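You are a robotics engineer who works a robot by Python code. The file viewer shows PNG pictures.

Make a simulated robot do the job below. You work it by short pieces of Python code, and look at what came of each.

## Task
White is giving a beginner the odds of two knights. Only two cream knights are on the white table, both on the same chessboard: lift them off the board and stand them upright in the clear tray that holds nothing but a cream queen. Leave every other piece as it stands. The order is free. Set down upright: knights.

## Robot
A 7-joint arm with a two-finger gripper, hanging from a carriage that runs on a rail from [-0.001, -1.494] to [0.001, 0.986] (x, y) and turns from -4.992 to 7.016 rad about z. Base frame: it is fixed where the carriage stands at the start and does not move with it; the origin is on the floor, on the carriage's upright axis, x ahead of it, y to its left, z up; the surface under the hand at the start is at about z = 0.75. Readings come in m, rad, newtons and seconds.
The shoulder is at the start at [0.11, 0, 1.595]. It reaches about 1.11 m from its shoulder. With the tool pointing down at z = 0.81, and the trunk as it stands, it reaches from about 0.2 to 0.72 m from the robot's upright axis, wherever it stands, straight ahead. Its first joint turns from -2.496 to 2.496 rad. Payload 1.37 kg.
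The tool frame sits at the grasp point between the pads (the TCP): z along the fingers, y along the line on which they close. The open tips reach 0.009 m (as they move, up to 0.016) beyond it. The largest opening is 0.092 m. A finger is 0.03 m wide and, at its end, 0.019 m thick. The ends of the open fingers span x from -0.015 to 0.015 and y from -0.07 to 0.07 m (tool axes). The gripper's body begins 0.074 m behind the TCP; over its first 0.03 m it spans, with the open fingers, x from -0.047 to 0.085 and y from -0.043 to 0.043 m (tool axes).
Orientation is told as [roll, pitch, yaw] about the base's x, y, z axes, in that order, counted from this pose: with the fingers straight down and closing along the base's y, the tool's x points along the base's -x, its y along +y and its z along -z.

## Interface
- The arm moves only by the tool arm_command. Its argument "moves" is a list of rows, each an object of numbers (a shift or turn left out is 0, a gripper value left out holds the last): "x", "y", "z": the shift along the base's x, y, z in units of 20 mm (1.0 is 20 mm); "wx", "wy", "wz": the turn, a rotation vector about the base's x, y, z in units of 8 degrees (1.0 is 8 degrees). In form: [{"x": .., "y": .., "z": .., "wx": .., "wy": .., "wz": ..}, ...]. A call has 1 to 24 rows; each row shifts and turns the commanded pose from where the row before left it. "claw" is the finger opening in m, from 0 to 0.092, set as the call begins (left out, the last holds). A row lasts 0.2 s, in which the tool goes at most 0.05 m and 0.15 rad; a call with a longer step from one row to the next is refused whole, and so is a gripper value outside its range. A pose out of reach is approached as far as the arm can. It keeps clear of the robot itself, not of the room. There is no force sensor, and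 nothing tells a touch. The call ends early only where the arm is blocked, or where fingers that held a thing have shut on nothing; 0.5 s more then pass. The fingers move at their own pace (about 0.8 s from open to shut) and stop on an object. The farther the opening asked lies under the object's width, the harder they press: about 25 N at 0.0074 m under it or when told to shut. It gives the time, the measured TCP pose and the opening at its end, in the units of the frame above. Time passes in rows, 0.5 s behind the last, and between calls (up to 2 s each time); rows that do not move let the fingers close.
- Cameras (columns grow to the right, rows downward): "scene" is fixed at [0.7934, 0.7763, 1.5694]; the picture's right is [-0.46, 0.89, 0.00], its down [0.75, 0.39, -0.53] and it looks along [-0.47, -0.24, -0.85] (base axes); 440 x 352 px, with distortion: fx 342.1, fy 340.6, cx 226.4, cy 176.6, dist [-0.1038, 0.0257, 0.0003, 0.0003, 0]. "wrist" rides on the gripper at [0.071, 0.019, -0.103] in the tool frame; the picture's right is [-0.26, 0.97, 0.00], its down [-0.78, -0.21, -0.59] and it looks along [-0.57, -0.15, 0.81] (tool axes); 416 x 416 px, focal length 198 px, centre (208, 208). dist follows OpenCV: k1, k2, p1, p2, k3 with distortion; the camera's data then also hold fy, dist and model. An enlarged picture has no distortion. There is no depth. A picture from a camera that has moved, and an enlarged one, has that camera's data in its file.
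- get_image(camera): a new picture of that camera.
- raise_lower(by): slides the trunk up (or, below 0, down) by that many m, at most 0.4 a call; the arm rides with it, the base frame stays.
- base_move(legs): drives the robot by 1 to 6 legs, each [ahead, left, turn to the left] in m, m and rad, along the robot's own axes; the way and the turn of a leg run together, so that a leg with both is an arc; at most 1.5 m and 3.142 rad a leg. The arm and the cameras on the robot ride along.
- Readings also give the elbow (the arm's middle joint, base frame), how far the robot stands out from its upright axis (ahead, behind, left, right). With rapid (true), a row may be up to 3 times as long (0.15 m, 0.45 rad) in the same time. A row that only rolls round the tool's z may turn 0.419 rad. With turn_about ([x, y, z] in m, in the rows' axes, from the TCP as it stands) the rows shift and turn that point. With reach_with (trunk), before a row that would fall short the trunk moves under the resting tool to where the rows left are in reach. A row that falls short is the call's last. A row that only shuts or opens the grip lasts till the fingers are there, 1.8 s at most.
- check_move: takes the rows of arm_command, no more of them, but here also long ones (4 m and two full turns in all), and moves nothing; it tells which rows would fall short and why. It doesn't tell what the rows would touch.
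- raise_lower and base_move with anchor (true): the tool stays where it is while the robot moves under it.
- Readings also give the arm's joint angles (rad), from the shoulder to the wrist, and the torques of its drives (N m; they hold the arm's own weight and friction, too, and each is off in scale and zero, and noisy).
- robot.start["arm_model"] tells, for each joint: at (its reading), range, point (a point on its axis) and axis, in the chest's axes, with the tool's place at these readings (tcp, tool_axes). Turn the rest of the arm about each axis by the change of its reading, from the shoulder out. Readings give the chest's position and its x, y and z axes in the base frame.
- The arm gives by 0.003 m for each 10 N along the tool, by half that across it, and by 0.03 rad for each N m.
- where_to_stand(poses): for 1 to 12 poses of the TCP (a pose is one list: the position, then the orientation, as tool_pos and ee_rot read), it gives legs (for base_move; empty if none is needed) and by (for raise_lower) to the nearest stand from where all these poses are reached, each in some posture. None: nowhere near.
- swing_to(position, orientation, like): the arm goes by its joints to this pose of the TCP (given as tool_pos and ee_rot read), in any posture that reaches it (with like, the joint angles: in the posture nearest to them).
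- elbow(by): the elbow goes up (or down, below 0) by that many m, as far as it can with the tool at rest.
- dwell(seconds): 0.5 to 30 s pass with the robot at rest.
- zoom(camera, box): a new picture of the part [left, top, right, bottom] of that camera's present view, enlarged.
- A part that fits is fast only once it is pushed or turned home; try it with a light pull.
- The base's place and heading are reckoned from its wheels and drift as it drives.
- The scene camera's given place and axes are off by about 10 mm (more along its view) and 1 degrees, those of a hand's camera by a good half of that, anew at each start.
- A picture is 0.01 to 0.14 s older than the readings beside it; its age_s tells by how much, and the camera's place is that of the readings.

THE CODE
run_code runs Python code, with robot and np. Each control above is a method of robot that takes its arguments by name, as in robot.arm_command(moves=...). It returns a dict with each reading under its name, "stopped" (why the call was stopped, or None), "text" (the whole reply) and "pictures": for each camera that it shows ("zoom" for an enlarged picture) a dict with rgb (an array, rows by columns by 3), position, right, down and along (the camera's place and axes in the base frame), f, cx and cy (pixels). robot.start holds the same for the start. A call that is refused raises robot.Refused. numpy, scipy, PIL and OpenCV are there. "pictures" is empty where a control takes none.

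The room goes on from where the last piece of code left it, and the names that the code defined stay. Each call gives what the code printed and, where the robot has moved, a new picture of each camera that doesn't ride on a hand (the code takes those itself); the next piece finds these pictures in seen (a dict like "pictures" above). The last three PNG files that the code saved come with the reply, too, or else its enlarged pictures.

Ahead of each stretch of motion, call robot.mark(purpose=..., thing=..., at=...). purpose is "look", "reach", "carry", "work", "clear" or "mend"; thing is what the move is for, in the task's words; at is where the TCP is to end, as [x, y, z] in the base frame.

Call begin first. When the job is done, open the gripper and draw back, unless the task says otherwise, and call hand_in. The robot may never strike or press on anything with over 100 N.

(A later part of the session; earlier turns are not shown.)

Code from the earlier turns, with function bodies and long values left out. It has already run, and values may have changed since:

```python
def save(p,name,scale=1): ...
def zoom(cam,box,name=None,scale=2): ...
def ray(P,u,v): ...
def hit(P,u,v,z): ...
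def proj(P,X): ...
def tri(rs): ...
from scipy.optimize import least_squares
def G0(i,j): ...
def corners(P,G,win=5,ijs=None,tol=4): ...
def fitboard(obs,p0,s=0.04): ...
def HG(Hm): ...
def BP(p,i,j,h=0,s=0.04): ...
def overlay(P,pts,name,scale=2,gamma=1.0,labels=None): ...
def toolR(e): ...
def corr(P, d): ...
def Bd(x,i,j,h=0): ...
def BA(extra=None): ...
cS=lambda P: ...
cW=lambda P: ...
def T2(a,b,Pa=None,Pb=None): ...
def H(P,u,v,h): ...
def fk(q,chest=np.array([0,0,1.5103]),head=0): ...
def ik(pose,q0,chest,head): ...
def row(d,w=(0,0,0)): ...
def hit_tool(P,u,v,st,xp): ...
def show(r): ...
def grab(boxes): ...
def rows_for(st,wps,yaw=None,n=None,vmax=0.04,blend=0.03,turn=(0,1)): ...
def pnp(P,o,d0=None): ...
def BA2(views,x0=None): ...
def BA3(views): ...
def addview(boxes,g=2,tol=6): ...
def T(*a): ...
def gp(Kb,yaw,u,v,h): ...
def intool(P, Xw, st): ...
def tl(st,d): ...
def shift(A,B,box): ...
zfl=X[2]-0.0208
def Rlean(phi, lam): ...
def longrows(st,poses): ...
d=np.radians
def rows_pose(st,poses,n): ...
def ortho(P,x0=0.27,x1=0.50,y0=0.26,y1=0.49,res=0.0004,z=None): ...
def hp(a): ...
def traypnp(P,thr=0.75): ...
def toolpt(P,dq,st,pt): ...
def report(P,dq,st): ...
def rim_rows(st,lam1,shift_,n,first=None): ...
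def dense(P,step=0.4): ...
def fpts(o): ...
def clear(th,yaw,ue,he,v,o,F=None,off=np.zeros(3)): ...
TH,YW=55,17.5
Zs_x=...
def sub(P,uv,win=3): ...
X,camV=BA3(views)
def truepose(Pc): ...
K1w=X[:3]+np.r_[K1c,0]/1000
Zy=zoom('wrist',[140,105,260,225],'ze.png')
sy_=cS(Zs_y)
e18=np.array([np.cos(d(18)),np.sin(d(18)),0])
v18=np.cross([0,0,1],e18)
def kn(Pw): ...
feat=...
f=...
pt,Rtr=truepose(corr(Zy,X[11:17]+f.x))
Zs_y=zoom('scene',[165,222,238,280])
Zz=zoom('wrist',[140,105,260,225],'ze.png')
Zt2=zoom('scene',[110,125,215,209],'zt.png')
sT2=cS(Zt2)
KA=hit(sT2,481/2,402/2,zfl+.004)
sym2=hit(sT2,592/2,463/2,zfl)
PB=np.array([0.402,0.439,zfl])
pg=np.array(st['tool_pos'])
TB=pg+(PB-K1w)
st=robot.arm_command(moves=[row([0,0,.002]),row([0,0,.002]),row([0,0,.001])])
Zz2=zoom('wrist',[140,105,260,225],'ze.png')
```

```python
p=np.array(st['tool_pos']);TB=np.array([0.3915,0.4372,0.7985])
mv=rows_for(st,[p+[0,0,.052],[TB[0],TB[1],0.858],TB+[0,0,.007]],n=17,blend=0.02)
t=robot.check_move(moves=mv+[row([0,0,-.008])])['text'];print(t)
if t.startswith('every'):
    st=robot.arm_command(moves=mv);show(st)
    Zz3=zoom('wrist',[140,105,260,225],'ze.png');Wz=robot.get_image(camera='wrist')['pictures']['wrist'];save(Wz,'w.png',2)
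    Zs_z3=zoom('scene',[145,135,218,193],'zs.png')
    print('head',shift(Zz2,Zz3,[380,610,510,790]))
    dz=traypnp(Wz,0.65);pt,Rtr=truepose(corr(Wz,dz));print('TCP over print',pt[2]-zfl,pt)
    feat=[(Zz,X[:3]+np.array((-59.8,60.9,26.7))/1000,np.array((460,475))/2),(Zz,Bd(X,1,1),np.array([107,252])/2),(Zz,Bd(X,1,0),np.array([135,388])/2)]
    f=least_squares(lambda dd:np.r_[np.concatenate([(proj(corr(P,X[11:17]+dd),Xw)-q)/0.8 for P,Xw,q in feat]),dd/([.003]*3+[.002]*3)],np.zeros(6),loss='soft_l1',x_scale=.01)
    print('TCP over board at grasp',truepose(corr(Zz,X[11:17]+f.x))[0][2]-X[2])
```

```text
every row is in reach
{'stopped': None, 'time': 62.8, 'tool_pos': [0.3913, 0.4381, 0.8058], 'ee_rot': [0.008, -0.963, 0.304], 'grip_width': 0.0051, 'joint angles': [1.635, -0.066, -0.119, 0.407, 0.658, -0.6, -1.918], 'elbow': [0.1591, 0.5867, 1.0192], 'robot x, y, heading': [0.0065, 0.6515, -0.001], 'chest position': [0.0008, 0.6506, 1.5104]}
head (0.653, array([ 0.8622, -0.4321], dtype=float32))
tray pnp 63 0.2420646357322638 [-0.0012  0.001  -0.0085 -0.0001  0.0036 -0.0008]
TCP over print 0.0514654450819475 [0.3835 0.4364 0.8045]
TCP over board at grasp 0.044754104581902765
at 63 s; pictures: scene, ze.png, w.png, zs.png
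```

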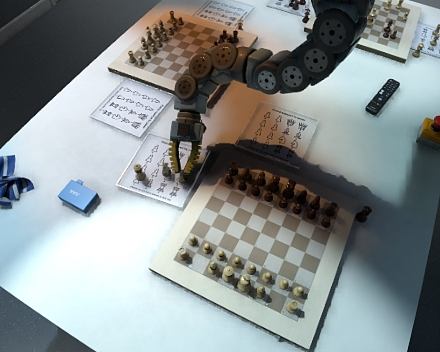

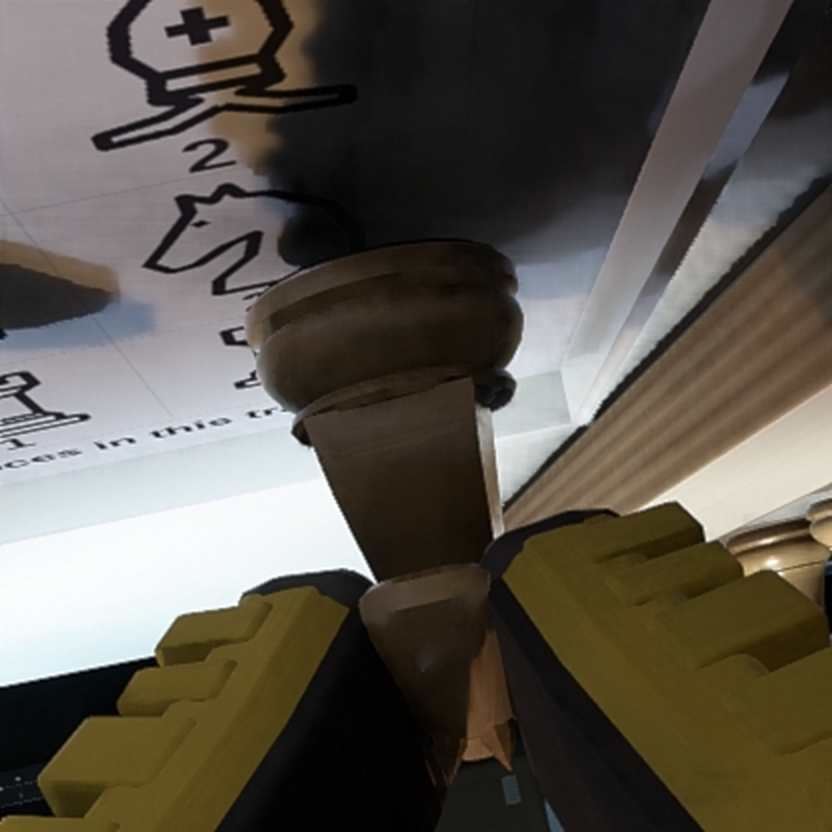

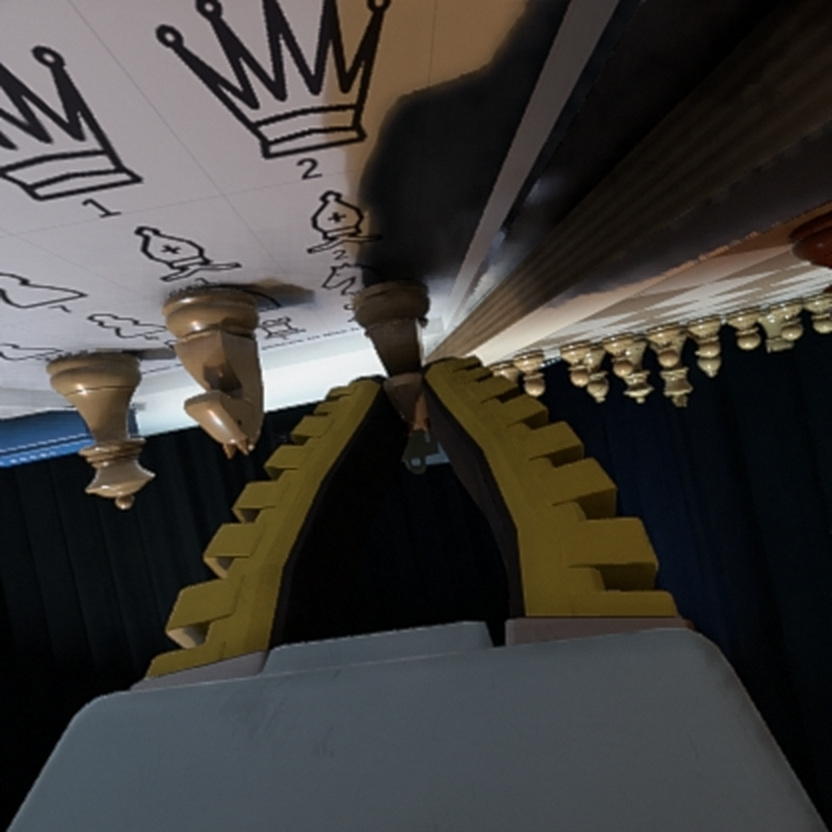

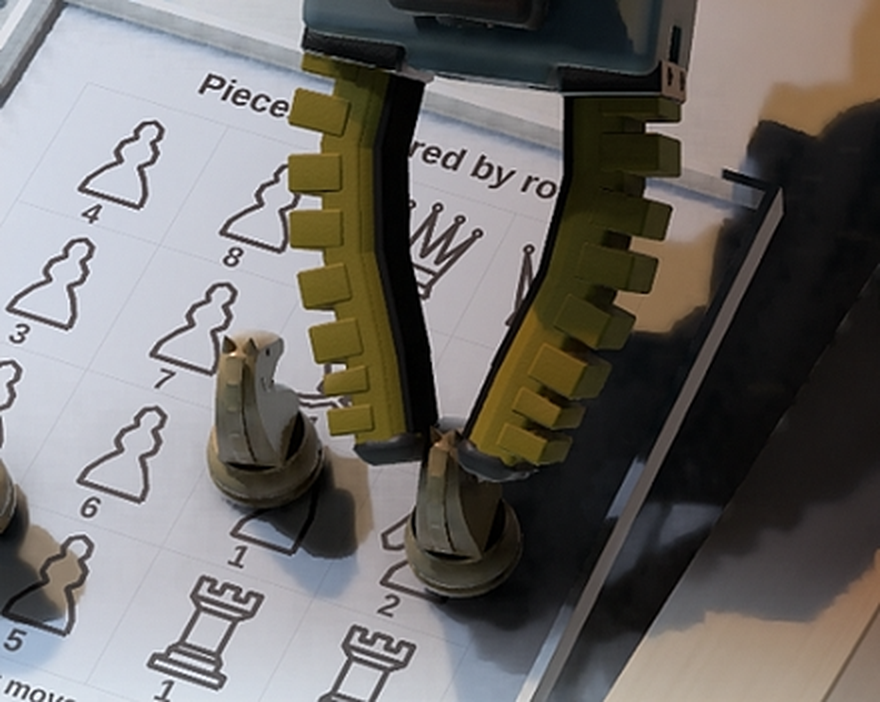

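```python
st=robot.arm_command(moves=[row([0,0,-.003]),row([0,0,-.0025]),row([0,0,-.0011])]);show(st)
robot.mark(purpose='clear',thing='cream knight from b1',at=[0.36,0.428,0.94])
st=robot.arm_command(moves=[row([0,0,0])],claw=0.022);show(st)
Zz4=zoom('wrist',[110,95,270,255],'ze.png')
Zs_z4=zoom('scene',[145,135,218,193],'zs.png')
```

```text
{'stopped': None, 'time': 63.5, 'tool_pos': [0.3919, 0.4386, 0.7995], 'ee_rot': [0.004, -0.964, 0.307], 'grip_width': 0.0064, 'joint angles': [1.634, -0.063, -0.115, 0.398, 0.665, -0.593, -1.93], 'elbow': [0.1597, 0.5885, 1.0198], 'robot x, y, heading': [0.0065, 0.6515, -0.001], 'chest position': [0.0009, 0.6505, 1.5105]}
{'stopped': None, 'time': 64.1, 'tool_pos': [0.3932, 0.4385, 0.7984], 'ee_rot': [0.004, -0.966, 0.307], 'grip_width': 0.023, 'joint angles': [1.635, -0.063, -0.113, 0.398, 0.665, -0.592, -1.934], 'elbow': [0.1574, 0.5854, 1.0174], 'robot x, y, heading': [0.0065, 0.6515, -0.001], 'chest position': [0.0008, 0.6506, 1.5103]}
at 64 s; pictures: scene, ze.png, zs.png
```

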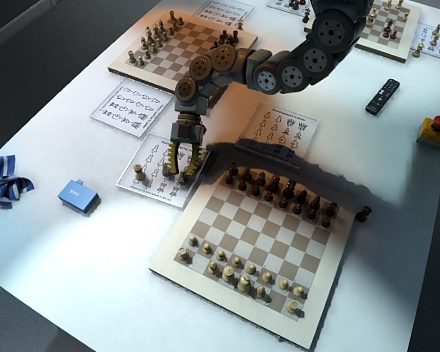

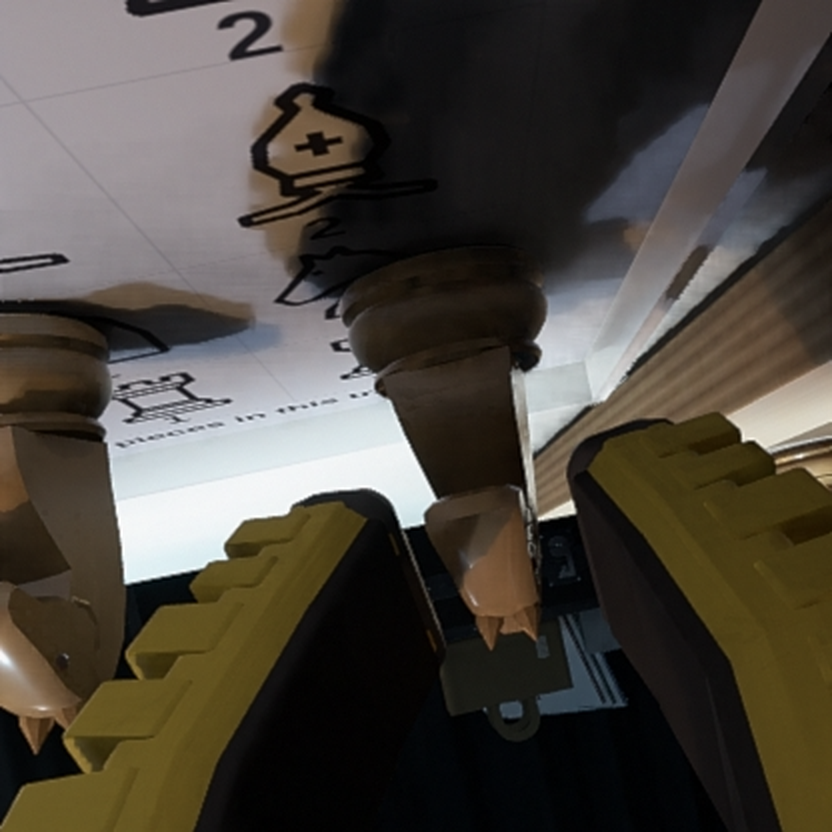

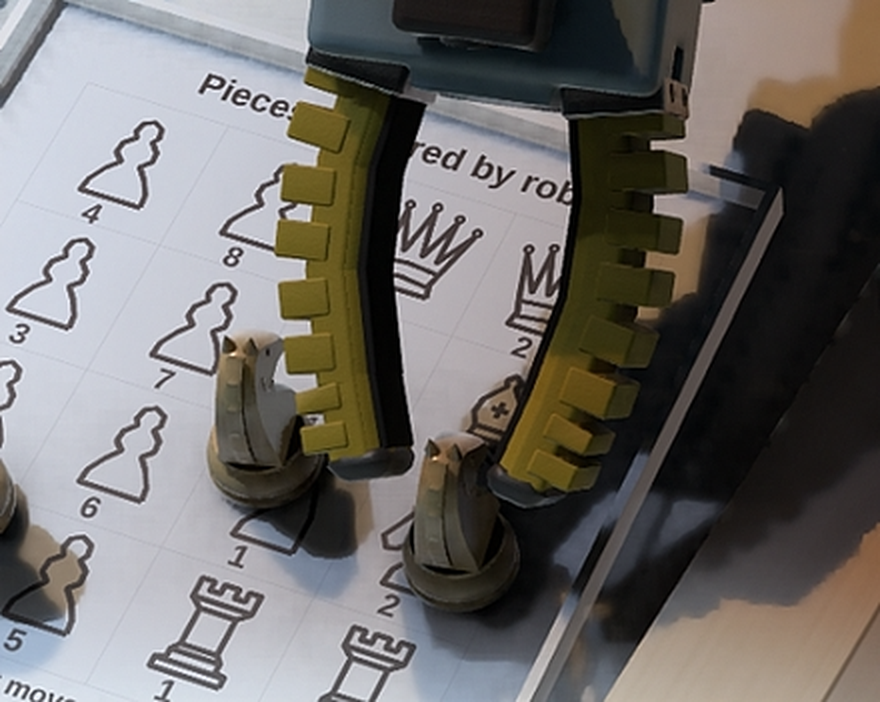

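```python
p=np.array(st['tool_pos'])
t=robot.check_move(moves=[row(-e18*.006+[0,0,.05]),row(-e18*.01+[0,0,.09])])['text'];print(t)
if t.startswith('every'):
    robot.mark(purpose='clear',thing='cream knights in the tray',at=list(map(float,p-e18*.016+[0,0,.14])))
    st=robot.arm_command(moves=rows_for(st,[p-e18*.006+[0,0,.05]],n=3))
    p=np.array(st['tool_pos'])
    st=robot.arm_command(moves=rows_for(st,[p-e18*.01+[0,0,.09]],n=4),claw=0.092);show(st)
    Ze1=zoom('scene',[110,125,215,209],'zt.png')
    Ze2=zoom('scene',[140,140,370,352],'zall.png')
    Ze3=zoom('scene',[100,0,270,136],'zb.png')
```

```text
every row is in reach
{'stopped': None, 'time': 66.4, 'tool_pos': [0.378, 0.4332, 0.9393], 'ee_rot': [0.01, -0.954, 0.297], 'grip_width': 0.0918, 'joint angles': [1.475, -0.08, 0.082, 0.532, 1.168, -0.618, -1.372], 'elbow': [0.0871, 0.5716, 1.0511], 'robot x, y, heading': [0.0065, 0.6515, -0.001], 'chest position': [-0.0006, 0.6501, 1.5093]}
at 66 s; pictures: scene, zt.png, zall.png, zb.png
```

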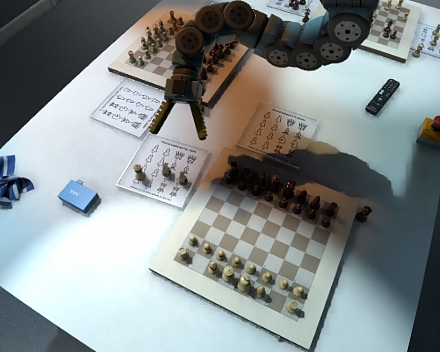

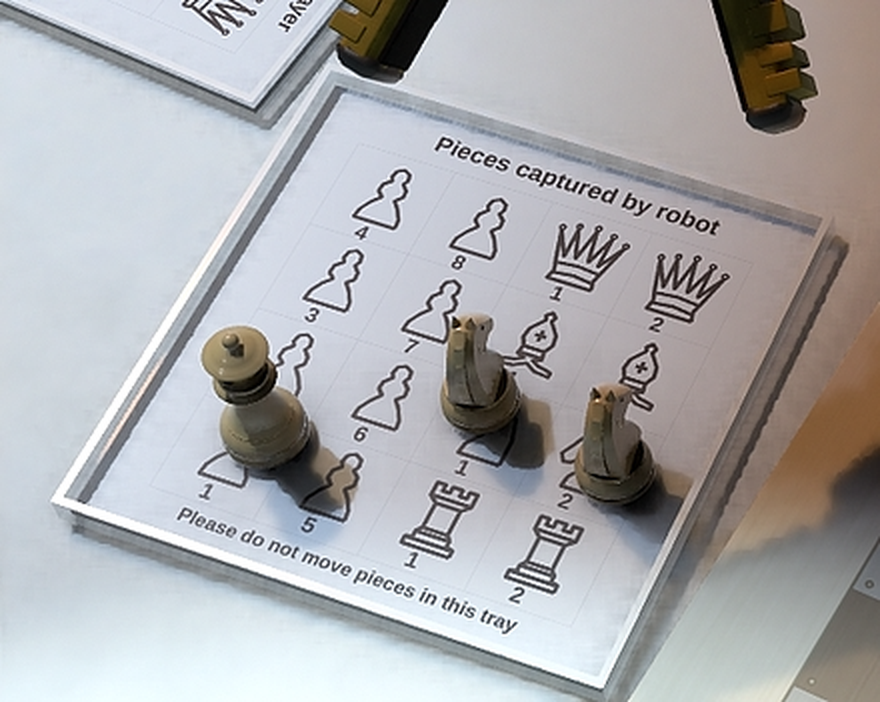

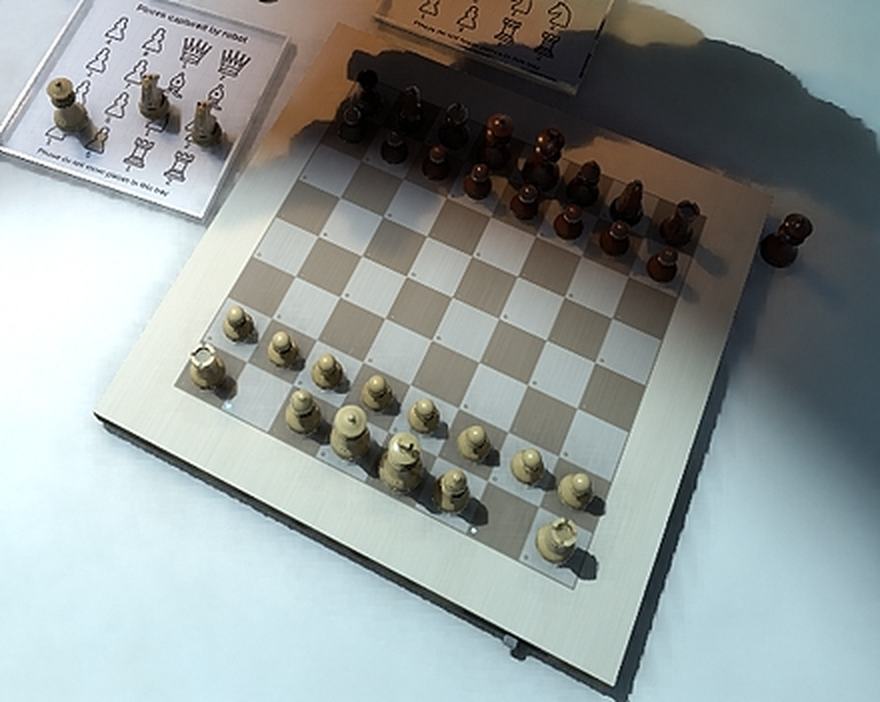

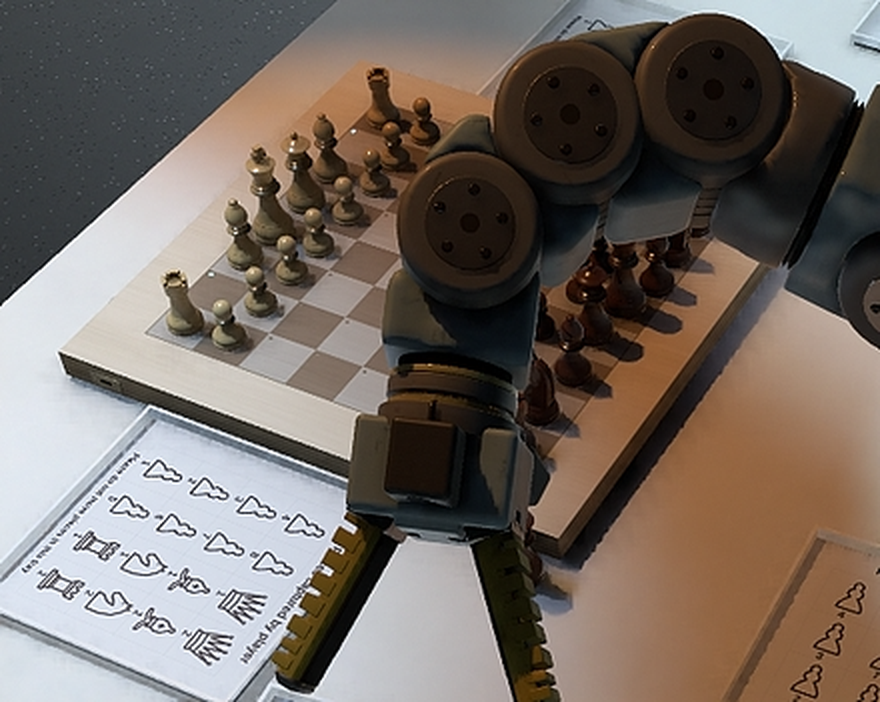

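Request:
hand_in()

```text
Handed in.
```

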